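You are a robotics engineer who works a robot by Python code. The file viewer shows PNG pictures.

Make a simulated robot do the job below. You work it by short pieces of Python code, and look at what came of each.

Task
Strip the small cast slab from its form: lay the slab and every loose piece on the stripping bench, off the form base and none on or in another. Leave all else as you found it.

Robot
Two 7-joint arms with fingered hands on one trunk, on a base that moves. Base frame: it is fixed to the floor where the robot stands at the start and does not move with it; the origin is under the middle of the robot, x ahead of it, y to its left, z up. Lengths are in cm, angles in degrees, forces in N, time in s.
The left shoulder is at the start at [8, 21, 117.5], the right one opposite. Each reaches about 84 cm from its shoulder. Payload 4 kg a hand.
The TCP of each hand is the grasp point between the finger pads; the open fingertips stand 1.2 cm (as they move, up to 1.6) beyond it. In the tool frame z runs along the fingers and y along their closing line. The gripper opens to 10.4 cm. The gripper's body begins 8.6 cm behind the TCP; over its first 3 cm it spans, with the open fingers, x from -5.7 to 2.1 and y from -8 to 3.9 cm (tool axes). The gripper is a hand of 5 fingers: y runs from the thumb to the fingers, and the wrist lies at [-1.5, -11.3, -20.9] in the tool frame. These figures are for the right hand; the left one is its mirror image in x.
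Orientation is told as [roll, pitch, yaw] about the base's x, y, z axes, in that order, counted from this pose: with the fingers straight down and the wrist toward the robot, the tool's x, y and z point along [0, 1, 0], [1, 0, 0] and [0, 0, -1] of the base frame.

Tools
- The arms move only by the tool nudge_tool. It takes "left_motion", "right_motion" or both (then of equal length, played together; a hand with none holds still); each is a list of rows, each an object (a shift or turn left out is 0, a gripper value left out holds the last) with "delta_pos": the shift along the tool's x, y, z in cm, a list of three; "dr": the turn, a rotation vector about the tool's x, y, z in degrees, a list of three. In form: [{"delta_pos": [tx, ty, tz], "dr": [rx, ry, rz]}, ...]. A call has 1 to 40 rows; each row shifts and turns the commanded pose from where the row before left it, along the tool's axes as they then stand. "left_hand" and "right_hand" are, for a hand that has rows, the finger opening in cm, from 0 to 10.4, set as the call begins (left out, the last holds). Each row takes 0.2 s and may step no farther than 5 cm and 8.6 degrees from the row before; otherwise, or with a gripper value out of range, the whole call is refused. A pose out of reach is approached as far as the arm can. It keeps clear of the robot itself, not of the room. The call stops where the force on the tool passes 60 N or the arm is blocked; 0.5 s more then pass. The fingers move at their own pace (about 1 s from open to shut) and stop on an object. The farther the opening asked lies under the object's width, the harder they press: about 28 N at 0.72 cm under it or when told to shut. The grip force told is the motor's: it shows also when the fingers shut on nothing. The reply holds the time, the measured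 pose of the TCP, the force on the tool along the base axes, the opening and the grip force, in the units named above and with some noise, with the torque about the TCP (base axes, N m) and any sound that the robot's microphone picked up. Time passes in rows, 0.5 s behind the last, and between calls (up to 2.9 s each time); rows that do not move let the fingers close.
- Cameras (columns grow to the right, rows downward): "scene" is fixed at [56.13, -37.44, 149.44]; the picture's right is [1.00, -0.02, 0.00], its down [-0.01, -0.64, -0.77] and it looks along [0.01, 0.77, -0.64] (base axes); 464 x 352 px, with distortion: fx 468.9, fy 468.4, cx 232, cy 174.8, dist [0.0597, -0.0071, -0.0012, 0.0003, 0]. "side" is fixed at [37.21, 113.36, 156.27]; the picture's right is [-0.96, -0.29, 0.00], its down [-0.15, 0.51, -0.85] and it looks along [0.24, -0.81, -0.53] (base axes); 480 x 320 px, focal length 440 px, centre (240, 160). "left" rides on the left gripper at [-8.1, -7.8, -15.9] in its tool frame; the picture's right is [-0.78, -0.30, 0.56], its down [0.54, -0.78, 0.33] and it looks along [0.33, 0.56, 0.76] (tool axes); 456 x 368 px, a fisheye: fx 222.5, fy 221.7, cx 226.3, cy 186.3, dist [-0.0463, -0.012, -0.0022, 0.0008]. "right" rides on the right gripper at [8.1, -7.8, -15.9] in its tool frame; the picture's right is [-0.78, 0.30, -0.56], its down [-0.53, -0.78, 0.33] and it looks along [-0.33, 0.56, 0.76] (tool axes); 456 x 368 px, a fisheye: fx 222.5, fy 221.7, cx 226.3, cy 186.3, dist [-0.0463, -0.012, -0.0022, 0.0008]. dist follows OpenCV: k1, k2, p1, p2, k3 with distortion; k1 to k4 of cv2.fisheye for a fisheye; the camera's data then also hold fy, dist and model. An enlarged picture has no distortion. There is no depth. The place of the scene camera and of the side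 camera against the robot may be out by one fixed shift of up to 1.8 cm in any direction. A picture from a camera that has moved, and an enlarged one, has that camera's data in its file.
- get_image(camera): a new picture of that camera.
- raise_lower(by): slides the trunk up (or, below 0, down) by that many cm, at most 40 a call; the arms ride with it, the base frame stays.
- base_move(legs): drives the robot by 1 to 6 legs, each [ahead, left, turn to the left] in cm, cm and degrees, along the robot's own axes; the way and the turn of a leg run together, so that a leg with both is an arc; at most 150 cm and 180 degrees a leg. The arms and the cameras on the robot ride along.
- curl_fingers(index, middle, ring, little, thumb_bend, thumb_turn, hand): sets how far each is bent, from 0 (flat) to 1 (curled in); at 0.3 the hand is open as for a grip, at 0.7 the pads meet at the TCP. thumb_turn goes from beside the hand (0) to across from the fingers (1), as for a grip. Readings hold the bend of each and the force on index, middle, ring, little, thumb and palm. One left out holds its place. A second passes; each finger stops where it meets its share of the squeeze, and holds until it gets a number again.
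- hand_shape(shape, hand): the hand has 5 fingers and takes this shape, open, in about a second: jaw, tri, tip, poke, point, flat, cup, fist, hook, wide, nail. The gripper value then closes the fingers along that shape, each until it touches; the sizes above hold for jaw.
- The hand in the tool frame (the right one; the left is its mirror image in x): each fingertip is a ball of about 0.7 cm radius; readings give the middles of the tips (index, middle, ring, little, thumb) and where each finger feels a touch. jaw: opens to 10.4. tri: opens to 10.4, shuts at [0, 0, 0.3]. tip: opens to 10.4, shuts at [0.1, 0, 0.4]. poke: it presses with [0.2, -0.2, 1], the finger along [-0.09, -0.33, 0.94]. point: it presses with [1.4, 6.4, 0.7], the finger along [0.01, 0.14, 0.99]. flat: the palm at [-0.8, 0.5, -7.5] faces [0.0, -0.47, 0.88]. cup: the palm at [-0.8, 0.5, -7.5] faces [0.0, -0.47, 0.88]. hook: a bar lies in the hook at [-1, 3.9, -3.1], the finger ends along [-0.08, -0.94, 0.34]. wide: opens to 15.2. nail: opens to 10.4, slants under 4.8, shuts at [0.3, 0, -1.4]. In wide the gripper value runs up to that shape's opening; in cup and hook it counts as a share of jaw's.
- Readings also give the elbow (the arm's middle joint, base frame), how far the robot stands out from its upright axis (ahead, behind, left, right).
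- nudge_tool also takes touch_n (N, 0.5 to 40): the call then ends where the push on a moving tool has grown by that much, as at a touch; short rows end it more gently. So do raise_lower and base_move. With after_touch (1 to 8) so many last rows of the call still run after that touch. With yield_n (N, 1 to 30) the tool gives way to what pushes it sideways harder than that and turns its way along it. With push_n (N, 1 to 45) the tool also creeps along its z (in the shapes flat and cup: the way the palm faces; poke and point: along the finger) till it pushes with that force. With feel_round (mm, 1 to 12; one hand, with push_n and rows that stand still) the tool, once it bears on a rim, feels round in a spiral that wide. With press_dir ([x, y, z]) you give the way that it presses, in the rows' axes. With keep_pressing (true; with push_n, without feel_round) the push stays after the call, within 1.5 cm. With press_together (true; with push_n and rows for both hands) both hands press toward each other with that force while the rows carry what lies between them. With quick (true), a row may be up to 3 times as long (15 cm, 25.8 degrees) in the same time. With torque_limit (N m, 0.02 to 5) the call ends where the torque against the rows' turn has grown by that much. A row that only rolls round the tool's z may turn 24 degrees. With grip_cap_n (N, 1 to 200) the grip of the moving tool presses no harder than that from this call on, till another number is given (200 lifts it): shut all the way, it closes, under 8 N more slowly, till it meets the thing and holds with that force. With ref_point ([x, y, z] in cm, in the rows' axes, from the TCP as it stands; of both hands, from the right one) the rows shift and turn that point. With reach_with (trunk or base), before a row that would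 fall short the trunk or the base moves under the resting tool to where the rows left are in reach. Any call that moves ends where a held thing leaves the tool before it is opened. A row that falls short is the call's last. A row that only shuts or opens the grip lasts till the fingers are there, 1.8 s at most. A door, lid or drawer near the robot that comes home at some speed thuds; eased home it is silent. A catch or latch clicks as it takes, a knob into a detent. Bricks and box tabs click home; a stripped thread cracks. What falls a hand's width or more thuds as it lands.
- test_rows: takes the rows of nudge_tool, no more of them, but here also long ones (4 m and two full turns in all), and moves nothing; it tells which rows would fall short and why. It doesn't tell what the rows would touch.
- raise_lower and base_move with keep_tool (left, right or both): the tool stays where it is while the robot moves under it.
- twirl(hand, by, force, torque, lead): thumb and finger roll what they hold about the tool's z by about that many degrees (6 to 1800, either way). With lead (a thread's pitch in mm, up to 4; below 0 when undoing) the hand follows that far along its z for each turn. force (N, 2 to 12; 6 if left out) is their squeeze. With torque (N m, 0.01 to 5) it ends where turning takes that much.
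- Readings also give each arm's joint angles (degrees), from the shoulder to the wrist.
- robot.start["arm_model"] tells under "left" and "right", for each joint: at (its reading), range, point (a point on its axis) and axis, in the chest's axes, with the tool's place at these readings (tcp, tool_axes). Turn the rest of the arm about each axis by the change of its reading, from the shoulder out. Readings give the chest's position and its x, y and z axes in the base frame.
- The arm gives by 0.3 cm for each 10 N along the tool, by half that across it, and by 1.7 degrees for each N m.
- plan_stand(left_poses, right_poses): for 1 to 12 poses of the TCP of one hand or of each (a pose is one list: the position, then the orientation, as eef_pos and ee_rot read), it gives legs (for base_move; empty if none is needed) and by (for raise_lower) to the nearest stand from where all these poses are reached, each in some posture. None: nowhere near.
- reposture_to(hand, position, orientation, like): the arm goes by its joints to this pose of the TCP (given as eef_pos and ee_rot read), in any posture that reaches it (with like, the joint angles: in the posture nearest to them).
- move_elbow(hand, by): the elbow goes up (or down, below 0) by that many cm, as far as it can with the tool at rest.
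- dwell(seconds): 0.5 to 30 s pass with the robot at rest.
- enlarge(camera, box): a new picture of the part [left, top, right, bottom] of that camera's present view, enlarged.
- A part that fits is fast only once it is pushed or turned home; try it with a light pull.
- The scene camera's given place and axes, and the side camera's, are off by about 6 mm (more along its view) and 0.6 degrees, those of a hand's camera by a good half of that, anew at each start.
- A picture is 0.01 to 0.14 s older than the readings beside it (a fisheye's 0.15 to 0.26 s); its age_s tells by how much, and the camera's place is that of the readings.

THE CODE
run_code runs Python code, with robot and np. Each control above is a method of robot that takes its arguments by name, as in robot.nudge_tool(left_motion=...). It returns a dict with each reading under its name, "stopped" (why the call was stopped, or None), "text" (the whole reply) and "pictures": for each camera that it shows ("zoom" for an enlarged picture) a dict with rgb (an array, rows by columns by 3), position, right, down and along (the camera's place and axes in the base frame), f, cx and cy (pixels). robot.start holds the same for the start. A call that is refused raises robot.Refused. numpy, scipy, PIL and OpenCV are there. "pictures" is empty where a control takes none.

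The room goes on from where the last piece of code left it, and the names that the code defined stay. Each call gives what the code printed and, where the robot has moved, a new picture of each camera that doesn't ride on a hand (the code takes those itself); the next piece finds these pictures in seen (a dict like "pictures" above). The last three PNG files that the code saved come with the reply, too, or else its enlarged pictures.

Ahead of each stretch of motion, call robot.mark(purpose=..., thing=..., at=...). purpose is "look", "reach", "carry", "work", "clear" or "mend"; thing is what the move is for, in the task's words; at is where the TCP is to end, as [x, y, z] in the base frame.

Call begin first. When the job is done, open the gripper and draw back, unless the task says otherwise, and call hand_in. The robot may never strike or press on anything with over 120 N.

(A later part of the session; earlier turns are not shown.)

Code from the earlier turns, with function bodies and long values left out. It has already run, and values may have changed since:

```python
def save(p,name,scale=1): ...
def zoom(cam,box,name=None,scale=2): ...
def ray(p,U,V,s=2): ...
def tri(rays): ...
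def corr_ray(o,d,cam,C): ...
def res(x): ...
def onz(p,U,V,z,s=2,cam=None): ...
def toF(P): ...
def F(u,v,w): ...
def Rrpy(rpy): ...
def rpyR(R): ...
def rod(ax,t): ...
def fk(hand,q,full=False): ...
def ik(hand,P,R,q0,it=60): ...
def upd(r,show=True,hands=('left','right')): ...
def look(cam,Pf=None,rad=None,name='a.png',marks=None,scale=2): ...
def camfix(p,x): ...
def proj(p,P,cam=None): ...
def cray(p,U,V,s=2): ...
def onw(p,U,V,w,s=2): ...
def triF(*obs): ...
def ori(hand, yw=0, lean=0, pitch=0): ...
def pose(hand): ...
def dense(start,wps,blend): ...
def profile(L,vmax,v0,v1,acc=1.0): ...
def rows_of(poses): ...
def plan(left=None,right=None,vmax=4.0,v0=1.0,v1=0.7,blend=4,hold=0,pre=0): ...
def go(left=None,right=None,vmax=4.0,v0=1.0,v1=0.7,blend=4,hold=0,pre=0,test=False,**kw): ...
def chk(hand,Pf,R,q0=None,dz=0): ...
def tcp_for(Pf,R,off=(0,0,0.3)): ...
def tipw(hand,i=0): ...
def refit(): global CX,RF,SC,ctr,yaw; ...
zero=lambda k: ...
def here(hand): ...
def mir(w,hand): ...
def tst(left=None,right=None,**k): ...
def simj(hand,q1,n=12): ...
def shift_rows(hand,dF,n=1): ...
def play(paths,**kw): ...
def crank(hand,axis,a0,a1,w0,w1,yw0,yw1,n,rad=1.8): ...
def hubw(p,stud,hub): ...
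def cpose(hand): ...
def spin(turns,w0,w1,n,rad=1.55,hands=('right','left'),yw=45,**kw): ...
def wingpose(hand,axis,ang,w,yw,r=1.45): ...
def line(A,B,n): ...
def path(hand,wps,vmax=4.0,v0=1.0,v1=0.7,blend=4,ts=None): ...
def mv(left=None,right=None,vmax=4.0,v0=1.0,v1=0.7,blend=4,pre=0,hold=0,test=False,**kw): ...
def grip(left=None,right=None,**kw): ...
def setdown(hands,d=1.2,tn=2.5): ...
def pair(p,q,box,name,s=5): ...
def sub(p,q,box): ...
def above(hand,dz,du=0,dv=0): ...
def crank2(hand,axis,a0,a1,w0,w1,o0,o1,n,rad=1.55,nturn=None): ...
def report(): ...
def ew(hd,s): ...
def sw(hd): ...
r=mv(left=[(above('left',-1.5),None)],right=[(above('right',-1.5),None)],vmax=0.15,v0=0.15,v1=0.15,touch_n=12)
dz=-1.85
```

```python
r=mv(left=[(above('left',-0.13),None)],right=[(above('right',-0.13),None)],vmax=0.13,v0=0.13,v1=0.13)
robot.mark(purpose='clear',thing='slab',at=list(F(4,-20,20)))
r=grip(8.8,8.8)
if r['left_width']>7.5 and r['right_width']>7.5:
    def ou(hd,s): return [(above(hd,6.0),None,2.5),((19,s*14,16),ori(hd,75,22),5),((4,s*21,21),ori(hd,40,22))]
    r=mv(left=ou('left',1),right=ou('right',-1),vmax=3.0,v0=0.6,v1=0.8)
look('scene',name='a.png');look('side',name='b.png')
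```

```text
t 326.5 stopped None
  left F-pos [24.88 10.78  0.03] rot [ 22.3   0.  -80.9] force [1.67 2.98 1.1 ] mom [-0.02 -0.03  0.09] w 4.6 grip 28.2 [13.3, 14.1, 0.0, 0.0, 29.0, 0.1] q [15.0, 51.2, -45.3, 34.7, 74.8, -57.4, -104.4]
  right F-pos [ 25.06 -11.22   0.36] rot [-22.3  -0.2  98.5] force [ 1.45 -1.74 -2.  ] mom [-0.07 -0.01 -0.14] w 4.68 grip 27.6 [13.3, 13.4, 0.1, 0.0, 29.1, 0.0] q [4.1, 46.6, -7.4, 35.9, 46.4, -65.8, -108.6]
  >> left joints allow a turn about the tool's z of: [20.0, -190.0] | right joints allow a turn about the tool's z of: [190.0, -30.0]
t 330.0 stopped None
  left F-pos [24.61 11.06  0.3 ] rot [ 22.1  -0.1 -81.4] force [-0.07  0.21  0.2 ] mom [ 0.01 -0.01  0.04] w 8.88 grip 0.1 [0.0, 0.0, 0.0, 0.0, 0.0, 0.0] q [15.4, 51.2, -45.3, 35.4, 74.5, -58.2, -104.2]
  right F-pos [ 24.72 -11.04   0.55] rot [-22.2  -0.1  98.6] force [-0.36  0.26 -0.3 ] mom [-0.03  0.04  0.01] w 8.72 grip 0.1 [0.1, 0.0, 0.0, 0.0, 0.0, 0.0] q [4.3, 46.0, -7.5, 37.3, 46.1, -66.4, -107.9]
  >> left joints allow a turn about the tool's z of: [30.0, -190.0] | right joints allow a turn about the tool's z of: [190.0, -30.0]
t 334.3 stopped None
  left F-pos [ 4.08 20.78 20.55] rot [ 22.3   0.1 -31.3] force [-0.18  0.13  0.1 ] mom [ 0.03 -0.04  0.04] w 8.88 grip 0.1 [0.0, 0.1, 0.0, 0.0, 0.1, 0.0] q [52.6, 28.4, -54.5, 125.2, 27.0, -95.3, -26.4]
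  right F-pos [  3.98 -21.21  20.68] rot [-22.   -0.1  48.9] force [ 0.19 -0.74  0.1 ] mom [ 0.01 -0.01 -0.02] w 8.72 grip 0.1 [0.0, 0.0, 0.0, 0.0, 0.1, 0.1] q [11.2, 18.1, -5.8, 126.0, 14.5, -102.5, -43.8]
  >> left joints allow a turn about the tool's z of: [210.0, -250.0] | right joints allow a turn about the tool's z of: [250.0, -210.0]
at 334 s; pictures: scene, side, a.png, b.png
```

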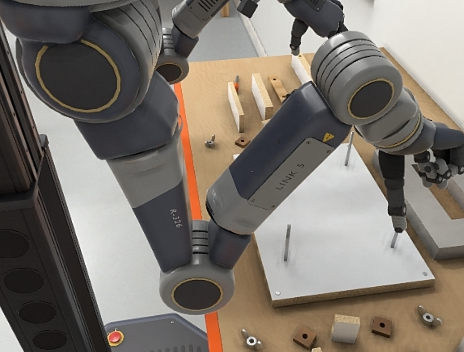

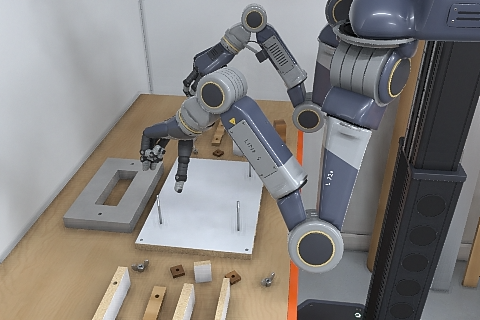

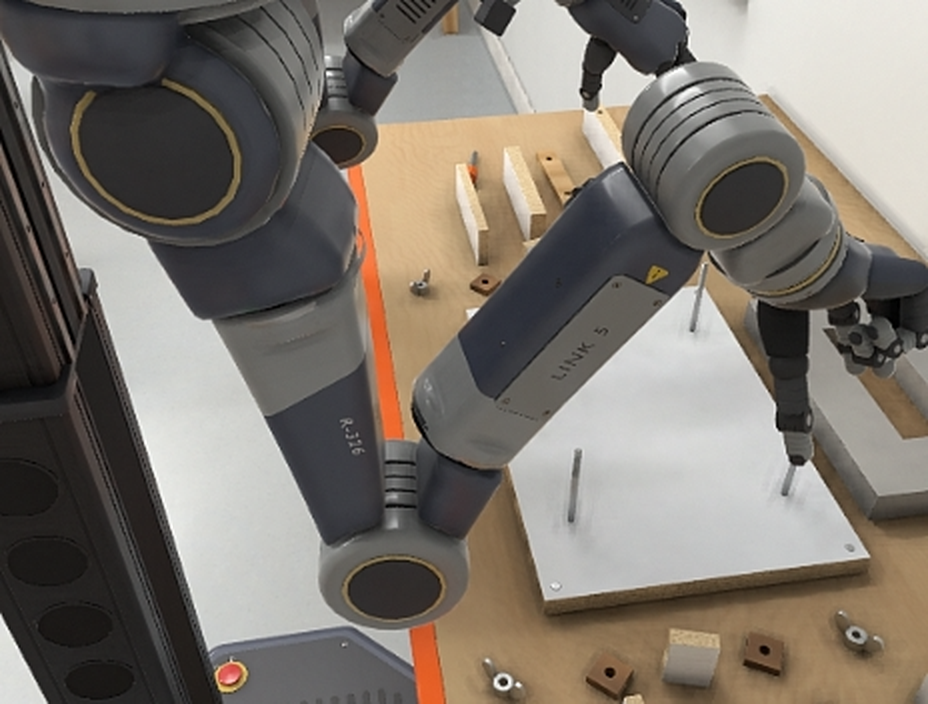

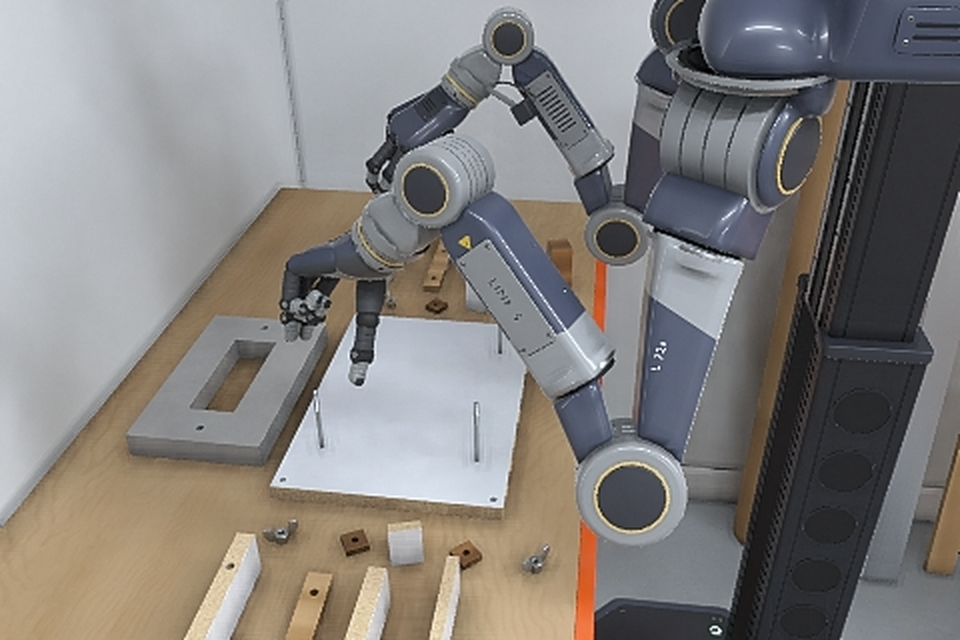

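```python
look('left',name='a.png');look('right',name='b.png');look('side',(20,0,0),24,name='c.png')
```

```text
at 334 s; pictures: a.png, b.png, c.png
```

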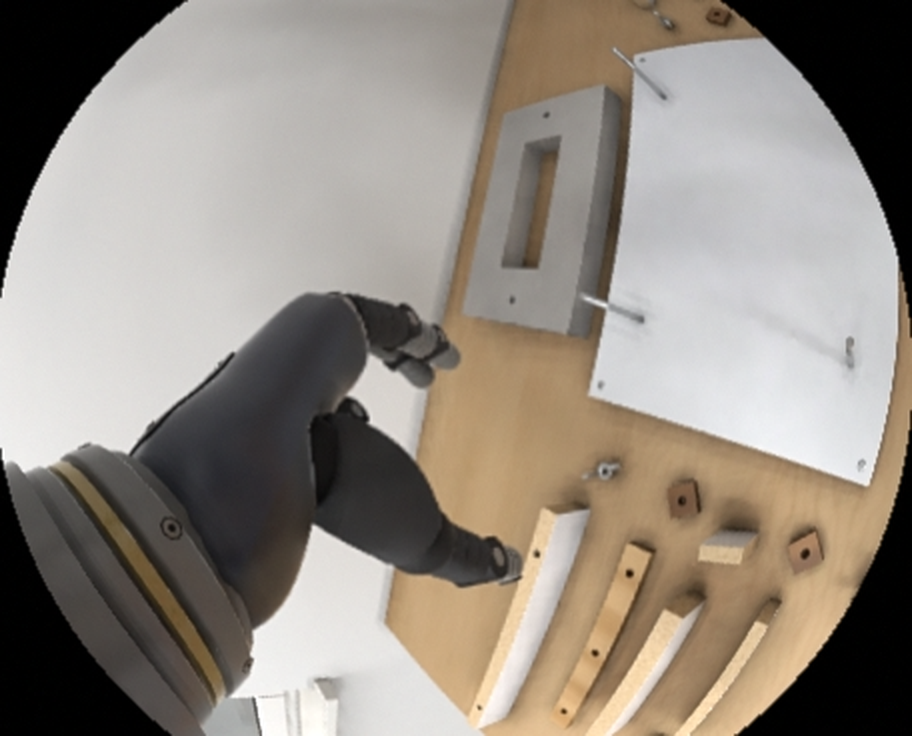

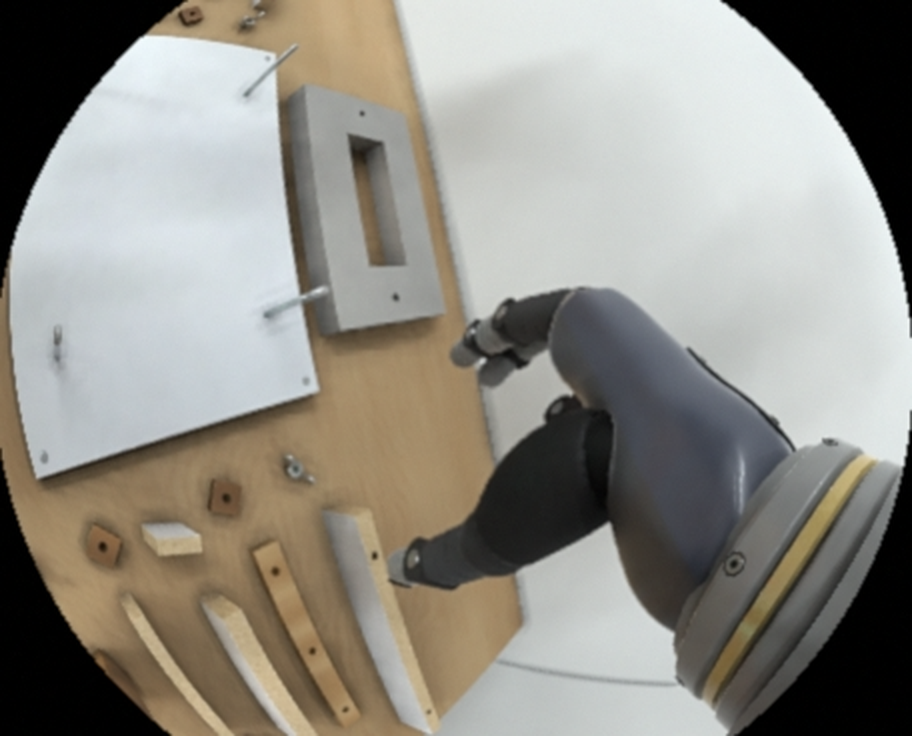

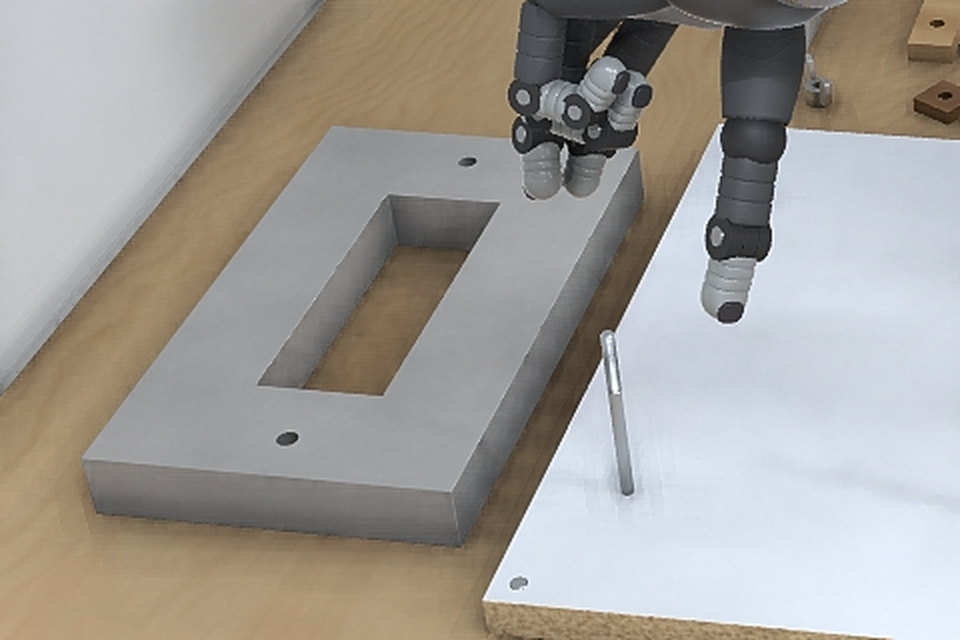

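```python
look('scene',(-8,46,0),15,name='a.png');look('side',(-10,-42,0),17,name='b.png');look('scene',(-6,-24,0),16,name='c.png')
```

```text
at 334 s; pictures: a.png, b.png, c.png
```

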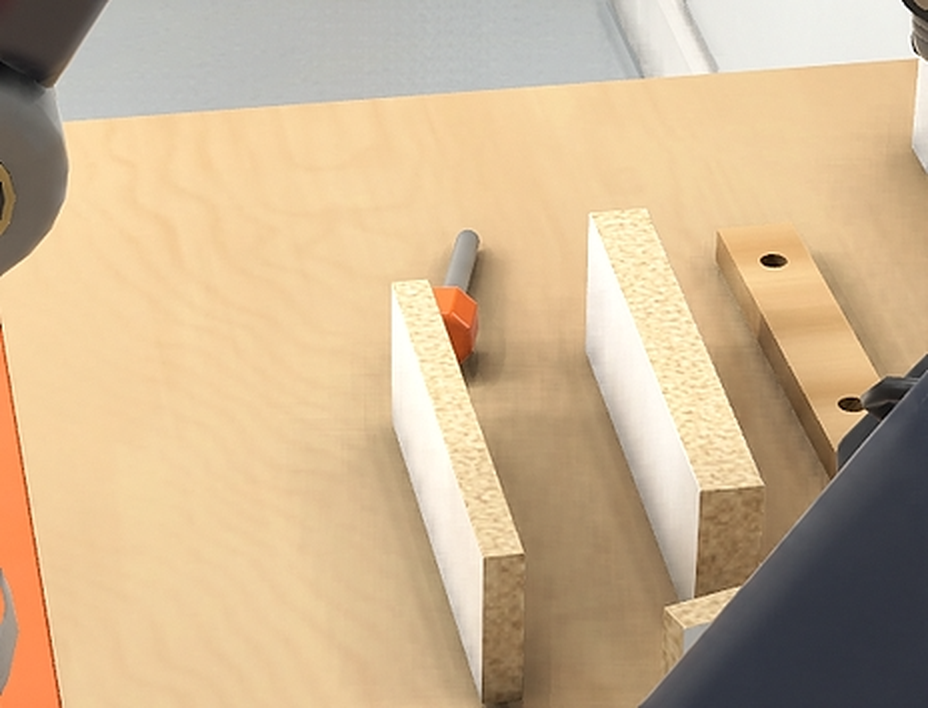

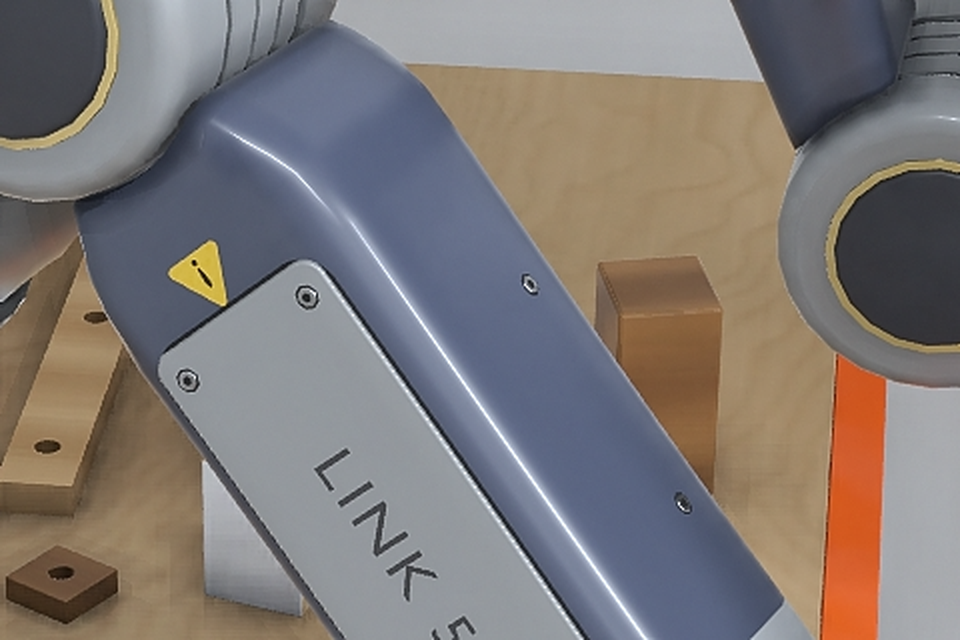

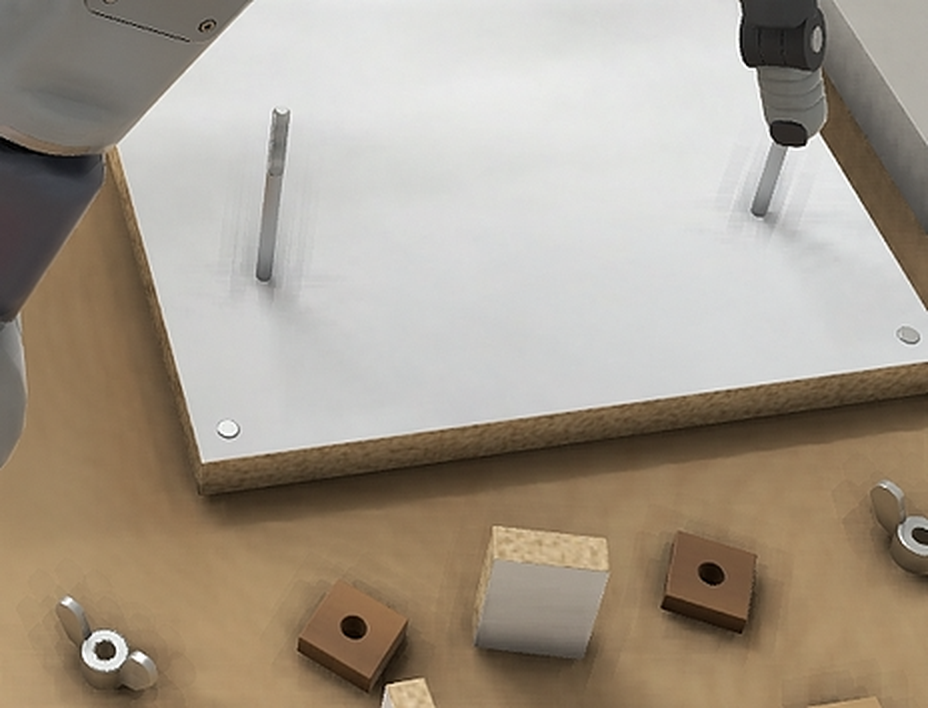

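Request:
hand_in()

```text
Handed in.
```

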